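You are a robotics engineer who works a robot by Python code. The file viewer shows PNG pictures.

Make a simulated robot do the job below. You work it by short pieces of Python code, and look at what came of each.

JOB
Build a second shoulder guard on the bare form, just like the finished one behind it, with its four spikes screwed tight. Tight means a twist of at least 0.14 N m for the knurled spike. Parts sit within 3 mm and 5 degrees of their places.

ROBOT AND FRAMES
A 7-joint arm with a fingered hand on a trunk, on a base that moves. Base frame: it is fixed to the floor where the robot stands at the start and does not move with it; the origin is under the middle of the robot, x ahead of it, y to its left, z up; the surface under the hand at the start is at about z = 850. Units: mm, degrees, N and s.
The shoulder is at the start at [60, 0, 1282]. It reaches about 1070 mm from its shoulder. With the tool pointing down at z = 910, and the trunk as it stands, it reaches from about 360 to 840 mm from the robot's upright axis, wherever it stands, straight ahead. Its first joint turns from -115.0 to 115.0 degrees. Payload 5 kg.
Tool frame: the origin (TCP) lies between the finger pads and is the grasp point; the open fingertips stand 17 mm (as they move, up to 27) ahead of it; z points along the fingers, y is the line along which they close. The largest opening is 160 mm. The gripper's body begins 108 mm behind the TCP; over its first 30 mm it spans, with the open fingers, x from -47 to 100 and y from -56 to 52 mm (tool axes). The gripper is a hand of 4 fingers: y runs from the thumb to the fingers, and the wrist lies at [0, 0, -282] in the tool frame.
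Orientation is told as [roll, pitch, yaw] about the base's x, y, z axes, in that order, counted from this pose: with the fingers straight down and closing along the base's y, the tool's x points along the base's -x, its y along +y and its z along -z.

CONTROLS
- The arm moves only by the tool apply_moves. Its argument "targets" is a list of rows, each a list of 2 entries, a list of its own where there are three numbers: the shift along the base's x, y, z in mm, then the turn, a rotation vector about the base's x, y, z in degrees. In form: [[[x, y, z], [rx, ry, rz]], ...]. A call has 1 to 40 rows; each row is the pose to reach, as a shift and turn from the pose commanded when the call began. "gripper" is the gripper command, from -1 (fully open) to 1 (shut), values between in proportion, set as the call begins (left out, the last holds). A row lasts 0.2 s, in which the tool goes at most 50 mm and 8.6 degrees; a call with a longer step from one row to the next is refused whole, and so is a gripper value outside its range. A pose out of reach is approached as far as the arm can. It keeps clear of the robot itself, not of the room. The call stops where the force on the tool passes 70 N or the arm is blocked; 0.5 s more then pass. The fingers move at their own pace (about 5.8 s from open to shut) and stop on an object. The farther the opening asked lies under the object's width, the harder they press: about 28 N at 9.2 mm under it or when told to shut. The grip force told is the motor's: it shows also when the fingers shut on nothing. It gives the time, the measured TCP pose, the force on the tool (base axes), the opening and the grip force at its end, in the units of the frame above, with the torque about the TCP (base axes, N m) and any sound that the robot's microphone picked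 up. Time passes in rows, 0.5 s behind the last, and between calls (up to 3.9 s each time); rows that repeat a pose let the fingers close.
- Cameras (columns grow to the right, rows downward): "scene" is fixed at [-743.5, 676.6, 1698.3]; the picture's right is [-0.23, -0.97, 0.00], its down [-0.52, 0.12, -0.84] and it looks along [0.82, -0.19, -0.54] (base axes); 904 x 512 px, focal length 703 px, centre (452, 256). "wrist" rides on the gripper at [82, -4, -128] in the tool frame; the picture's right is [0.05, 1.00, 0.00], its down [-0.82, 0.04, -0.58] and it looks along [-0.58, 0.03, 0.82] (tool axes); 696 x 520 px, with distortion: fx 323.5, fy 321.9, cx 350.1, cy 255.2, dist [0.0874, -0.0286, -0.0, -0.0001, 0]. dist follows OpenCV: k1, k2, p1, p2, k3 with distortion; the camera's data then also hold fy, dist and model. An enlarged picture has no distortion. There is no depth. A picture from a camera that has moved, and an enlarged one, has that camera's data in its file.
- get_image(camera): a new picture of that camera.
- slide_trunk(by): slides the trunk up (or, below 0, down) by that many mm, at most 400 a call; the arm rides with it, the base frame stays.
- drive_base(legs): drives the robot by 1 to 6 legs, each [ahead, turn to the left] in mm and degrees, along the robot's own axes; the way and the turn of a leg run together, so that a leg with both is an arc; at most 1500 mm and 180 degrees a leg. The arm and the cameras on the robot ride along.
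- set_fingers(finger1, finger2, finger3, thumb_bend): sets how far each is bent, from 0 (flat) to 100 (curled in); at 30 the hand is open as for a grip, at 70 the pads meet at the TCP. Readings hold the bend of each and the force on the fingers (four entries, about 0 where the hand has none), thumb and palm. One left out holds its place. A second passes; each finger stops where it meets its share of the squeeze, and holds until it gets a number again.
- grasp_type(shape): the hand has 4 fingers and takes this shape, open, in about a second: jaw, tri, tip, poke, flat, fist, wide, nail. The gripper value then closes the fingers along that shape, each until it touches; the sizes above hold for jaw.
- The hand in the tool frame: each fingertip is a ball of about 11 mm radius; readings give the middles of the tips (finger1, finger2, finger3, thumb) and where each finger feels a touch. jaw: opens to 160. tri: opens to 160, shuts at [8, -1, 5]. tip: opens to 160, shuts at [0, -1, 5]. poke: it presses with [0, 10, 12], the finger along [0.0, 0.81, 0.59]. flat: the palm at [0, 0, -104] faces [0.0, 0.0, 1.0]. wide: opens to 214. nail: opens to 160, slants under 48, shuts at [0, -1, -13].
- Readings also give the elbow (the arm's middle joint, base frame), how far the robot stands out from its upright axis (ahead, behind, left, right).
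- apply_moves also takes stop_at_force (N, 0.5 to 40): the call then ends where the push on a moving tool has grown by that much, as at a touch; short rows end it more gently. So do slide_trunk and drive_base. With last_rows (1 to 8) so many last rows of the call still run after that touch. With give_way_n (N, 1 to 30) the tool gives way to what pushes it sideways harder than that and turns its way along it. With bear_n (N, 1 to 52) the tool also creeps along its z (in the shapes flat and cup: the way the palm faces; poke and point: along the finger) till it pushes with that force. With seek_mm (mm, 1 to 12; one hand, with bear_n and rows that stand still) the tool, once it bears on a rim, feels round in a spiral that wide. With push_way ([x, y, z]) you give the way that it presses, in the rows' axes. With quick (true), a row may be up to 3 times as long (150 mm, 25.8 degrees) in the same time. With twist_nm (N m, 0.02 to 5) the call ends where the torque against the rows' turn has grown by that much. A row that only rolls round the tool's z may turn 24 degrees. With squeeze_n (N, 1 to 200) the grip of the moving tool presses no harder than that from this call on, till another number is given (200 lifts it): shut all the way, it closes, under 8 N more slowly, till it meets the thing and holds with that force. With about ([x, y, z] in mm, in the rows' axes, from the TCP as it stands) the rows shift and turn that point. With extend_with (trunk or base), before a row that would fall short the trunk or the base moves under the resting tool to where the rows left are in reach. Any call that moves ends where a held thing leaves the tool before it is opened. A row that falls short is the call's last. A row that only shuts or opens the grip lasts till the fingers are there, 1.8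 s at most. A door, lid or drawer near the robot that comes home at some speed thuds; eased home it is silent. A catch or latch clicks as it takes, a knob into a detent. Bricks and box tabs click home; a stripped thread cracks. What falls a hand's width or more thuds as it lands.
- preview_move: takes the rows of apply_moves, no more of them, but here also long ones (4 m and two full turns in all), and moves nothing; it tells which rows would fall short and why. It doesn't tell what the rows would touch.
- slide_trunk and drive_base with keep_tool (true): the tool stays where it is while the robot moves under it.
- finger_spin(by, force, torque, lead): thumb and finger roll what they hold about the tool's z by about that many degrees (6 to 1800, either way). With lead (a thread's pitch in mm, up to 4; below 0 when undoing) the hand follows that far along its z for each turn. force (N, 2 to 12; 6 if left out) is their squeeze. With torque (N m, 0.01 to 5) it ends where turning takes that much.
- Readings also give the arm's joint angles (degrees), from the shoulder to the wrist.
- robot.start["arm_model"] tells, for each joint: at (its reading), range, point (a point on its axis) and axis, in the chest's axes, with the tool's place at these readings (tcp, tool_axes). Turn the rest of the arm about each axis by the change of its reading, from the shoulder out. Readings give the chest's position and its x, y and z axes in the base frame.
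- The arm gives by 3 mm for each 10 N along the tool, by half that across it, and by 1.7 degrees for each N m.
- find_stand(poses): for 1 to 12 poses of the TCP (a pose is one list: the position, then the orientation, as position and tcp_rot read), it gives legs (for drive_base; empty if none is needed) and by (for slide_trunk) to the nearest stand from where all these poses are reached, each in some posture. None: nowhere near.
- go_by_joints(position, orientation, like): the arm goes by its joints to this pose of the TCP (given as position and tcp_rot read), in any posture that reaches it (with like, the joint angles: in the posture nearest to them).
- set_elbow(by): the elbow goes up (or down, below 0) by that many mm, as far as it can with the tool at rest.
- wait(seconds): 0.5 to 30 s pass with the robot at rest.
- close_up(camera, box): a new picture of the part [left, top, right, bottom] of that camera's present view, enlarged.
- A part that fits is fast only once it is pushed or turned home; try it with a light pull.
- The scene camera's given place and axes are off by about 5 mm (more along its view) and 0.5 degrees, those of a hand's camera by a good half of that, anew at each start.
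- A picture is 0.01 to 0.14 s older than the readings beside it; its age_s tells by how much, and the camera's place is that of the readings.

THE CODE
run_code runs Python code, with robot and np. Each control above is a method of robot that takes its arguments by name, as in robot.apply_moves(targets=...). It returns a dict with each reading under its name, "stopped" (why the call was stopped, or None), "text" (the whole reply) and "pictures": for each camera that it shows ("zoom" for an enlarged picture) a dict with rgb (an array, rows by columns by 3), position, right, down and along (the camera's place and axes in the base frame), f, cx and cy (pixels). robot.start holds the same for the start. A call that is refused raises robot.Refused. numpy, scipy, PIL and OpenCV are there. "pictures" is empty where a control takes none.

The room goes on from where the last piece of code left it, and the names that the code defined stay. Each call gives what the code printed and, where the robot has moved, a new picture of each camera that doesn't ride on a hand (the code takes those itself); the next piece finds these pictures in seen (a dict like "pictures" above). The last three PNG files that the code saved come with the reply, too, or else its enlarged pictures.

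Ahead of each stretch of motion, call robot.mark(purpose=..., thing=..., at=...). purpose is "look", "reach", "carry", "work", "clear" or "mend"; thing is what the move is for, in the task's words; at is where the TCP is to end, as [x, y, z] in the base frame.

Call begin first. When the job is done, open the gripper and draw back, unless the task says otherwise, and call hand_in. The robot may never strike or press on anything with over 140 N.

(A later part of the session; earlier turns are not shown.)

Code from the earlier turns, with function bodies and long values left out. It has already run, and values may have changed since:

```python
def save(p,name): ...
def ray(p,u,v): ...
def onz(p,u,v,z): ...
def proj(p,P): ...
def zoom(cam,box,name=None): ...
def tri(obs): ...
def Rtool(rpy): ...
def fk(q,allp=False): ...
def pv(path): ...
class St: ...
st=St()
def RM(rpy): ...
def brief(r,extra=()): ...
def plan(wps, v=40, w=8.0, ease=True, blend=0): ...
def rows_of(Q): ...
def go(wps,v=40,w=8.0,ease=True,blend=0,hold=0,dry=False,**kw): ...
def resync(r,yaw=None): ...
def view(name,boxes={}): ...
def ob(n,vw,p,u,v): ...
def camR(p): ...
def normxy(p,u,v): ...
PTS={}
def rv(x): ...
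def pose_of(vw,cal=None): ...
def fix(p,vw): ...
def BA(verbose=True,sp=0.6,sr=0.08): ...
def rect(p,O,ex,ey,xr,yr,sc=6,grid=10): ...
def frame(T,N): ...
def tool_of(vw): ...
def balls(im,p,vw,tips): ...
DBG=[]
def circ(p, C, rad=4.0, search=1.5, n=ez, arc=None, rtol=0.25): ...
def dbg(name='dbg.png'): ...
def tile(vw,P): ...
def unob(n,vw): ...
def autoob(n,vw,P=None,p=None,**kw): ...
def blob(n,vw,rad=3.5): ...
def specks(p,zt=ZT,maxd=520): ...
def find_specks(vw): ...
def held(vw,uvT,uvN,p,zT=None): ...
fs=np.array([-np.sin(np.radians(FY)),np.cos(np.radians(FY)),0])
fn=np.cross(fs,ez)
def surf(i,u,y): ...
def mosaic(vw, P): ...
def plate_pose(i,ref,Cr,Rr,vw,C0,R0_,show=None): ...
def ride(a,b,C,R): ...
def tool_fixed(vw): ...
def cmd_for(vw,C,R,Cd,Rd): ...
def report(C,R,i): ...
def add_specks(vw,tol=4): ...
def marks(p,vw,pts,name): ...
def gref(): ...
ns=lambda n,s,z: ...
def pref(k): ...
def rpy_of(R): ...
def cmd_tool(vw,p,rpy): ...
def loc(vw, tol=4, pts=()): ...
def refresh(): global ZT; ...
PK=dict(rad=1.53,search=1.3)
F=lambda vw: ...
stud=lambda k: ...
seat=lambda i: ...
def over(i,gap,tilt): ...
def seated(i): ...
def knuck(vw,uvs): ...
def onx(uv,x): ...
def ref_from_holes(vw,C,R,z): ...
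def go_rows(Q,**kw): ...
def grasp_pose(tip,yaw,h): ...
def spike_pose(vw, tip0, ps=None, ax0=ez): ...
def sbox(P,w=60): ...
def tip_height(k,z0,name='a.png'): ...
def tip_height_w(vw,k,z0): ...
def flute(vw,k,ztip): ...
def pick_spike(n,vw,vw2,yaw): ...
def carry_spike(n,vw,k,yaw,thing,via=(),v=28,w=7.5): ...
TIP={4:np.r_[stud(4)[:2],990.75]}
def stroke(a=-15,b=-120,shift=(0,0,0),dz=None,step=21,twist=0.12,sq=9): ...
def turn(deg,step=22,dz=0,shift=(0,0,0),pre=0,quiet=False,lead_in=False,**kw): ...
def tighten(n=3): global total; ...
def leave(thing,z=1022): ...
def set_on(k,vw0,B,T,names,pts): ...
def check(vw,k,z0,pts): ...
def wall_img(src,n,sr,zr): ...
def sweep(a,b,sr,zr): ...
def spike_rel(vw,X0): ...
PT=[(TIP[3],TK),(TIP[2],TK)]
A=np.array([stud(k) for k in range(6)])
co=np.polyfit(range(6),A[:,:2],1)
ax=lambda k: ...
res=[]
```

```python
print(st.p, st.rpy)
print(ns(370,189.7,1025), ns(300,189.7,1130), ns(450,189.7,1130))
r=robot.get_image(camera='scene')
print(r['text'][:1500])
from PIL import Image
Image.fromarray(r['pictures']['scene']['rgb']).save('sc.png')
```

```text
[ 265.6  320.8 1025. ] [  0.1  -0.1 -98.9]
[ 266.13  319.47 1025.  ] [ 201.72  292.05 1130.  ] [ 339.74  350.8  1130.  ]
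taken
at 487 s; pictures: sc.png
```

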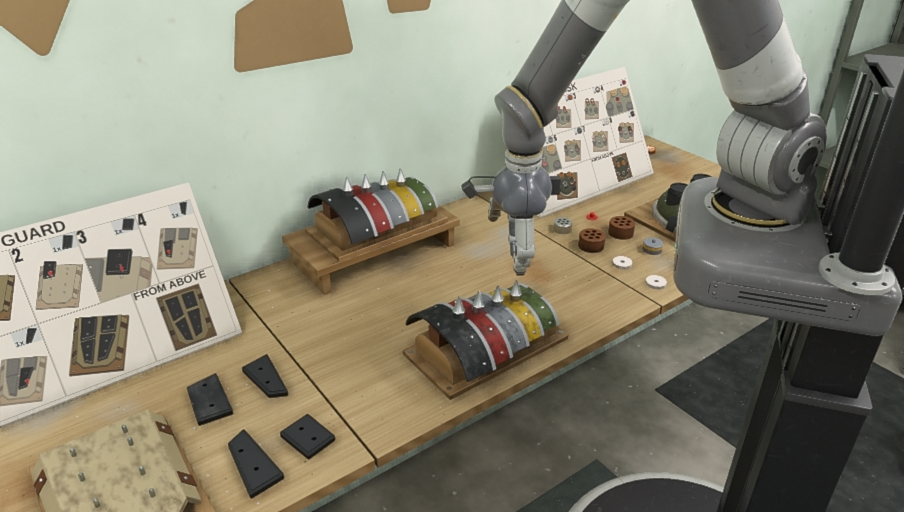

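```python
tgt=np.array([300.,300.,1140.])
go([(tgt,st.rpy.copy())],v=25,dry=True)
```

```text
7 every row is in reach
fingertips at the last pose, as now bent (base frame): [[427.0, 310.0, 1155.0], [325.0, 295.0, 1134.0], [413.0, 251.0, 1150.0], [272.0, 304.0, 1136.0]]
at 487 s; pictures: scene
```

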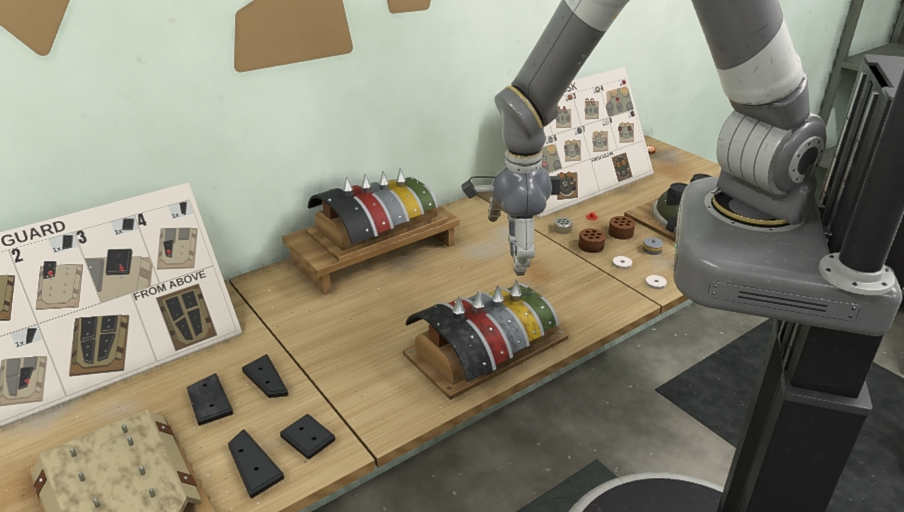

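```python
robot.mark(purpose='clear',thing='finished shoulder guard',at=[float(x) for x in tgt])
r=go([(tgt,st.rpy.copy())],v=14,gripper=-1)
print(r['text'][:900])
z=robot.close_up(camera='scene',box=[390,260,590,405]); Image.fromarray(z['pictures']['zoom']['rgb']).save('final_new.png')
z=robot.close_up(camera='scene',box=[280,155,470,295]); Image.fromarray(z['pictures']['zoom']['rgb']).save('final_model.png')
w=robot.get_image(camera='wrist'); Image.fromarray(w['pictures']['wrist']['rgb']).save('final_wrist.png')
```

```text
cmd [ 300.  300. 1140.] [  0.1  -0.1 -98.9]
stopped None; time 489.4; position [299.5, 299.3, 1141.3]; tcp_rot [0.0, -0.2, -99.1]; force [-0.2, -0.1, 0.2]; moment [0.01, -0.01, 0.0]; finger_gap 159.0; finger_force 0.1; bend [2.0, 30.0, 2.0, 30.0]; finger forces [0.0, 0.0, 0.1, 0.0, 0.0, 0.1]; fingertips [[29.7, 124.5, -15.1], [-0.1, 91.7, 6.5], [-30.2, 124.9, -15.0], [0.1, -92.9, 4.1]]; joint angles [-67.1, 11.5, -77.0, 131.6, 0.7, 54.7, 33.7]; chest position [52.9, -48.9, 1287.1]; 
+ joints allow a turn about the tool's z of [250.0, -210.0]
time: 489.4
position: [299.5, 299.3, 1141.3]
tcp_rot: [0.0, -0.2, -99.1]
force: [-0.2, -0.1, 0.2]
moment: [0.01, -0.01, 0.0]
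finger_gap: 159.0
finger_force: 0.1
shape: tip
bend: [2.0, 30.0, 2.0, 30.0]
finger forces: [0.0, 0.0, 0.1, 0.0, 0.0, 0.1]
fingertips: [[29.7, 124.5, -15.1], [-0.1, 91.7, 6.5], [-30.2, 124.9, -15.0], [0.1, -92.9, 4.1]]
joint angles: [-67.1, 11.5, -77.0, 131.6, 0.7, 54.7, 33.7]
elbow: [60.7, 93.9, 1660.3]
joints allow a turn about the tool's z of: [250.0, -210.0]
trunk travel left (down, up): [-891.0, 99.0]
robot x, y, heading: [48.3, -49.0, 59.2]
stands out: [527.0, 302.0, 345.0, 345.0]
chest position: [52.9, -48.9, 1287.1]
chest axes: [[0.5101, 0.8601, 0.0], [-0.8601, 0.5101, -0.0001], [0.0, 0.0001, 1.0]]
at 489 s; pictures: scene, final_new.png, final_model.png, final_wrist.png
```

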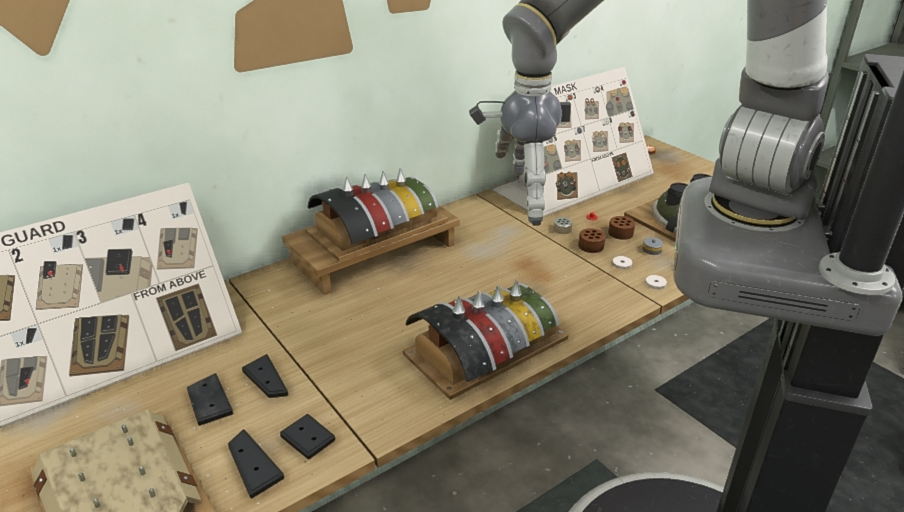

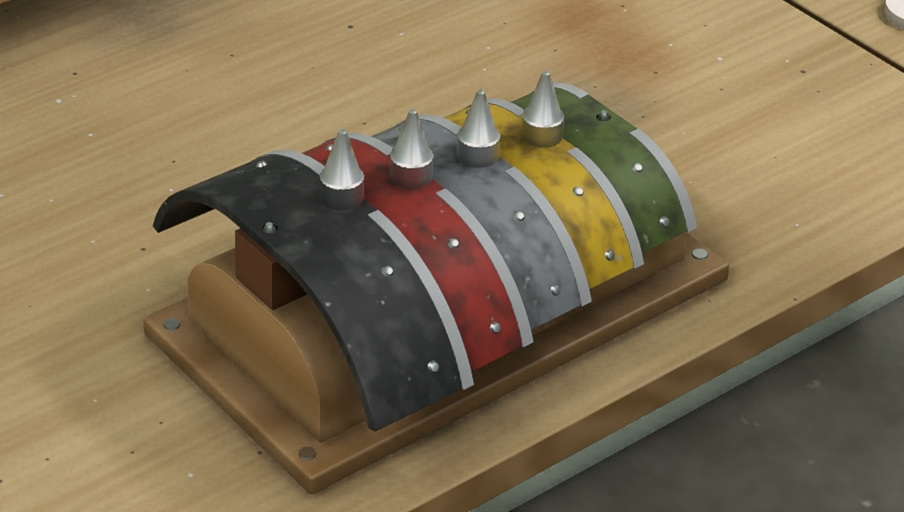

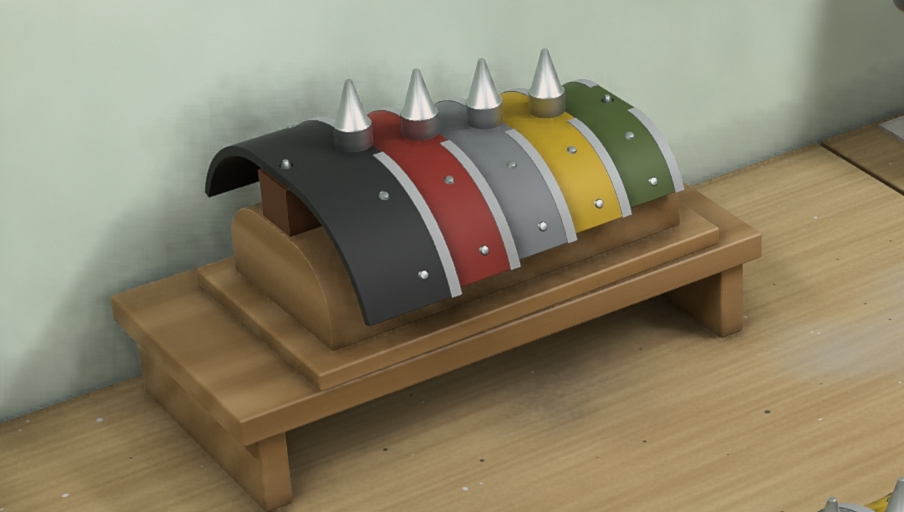

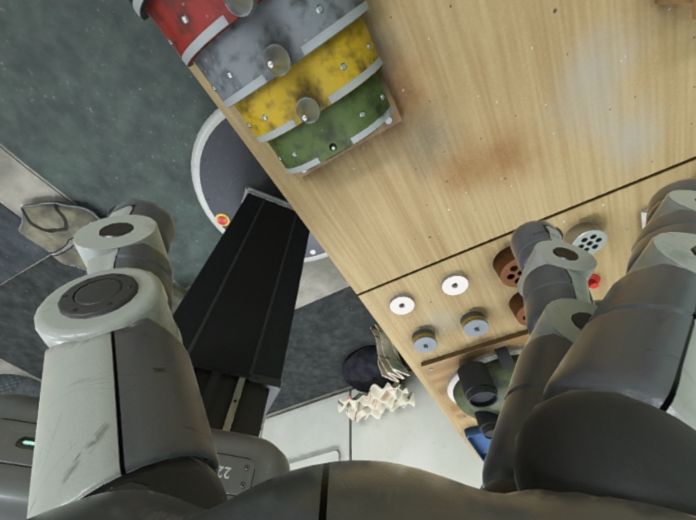

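Request:
hand_in()

```text
Handed in.
```

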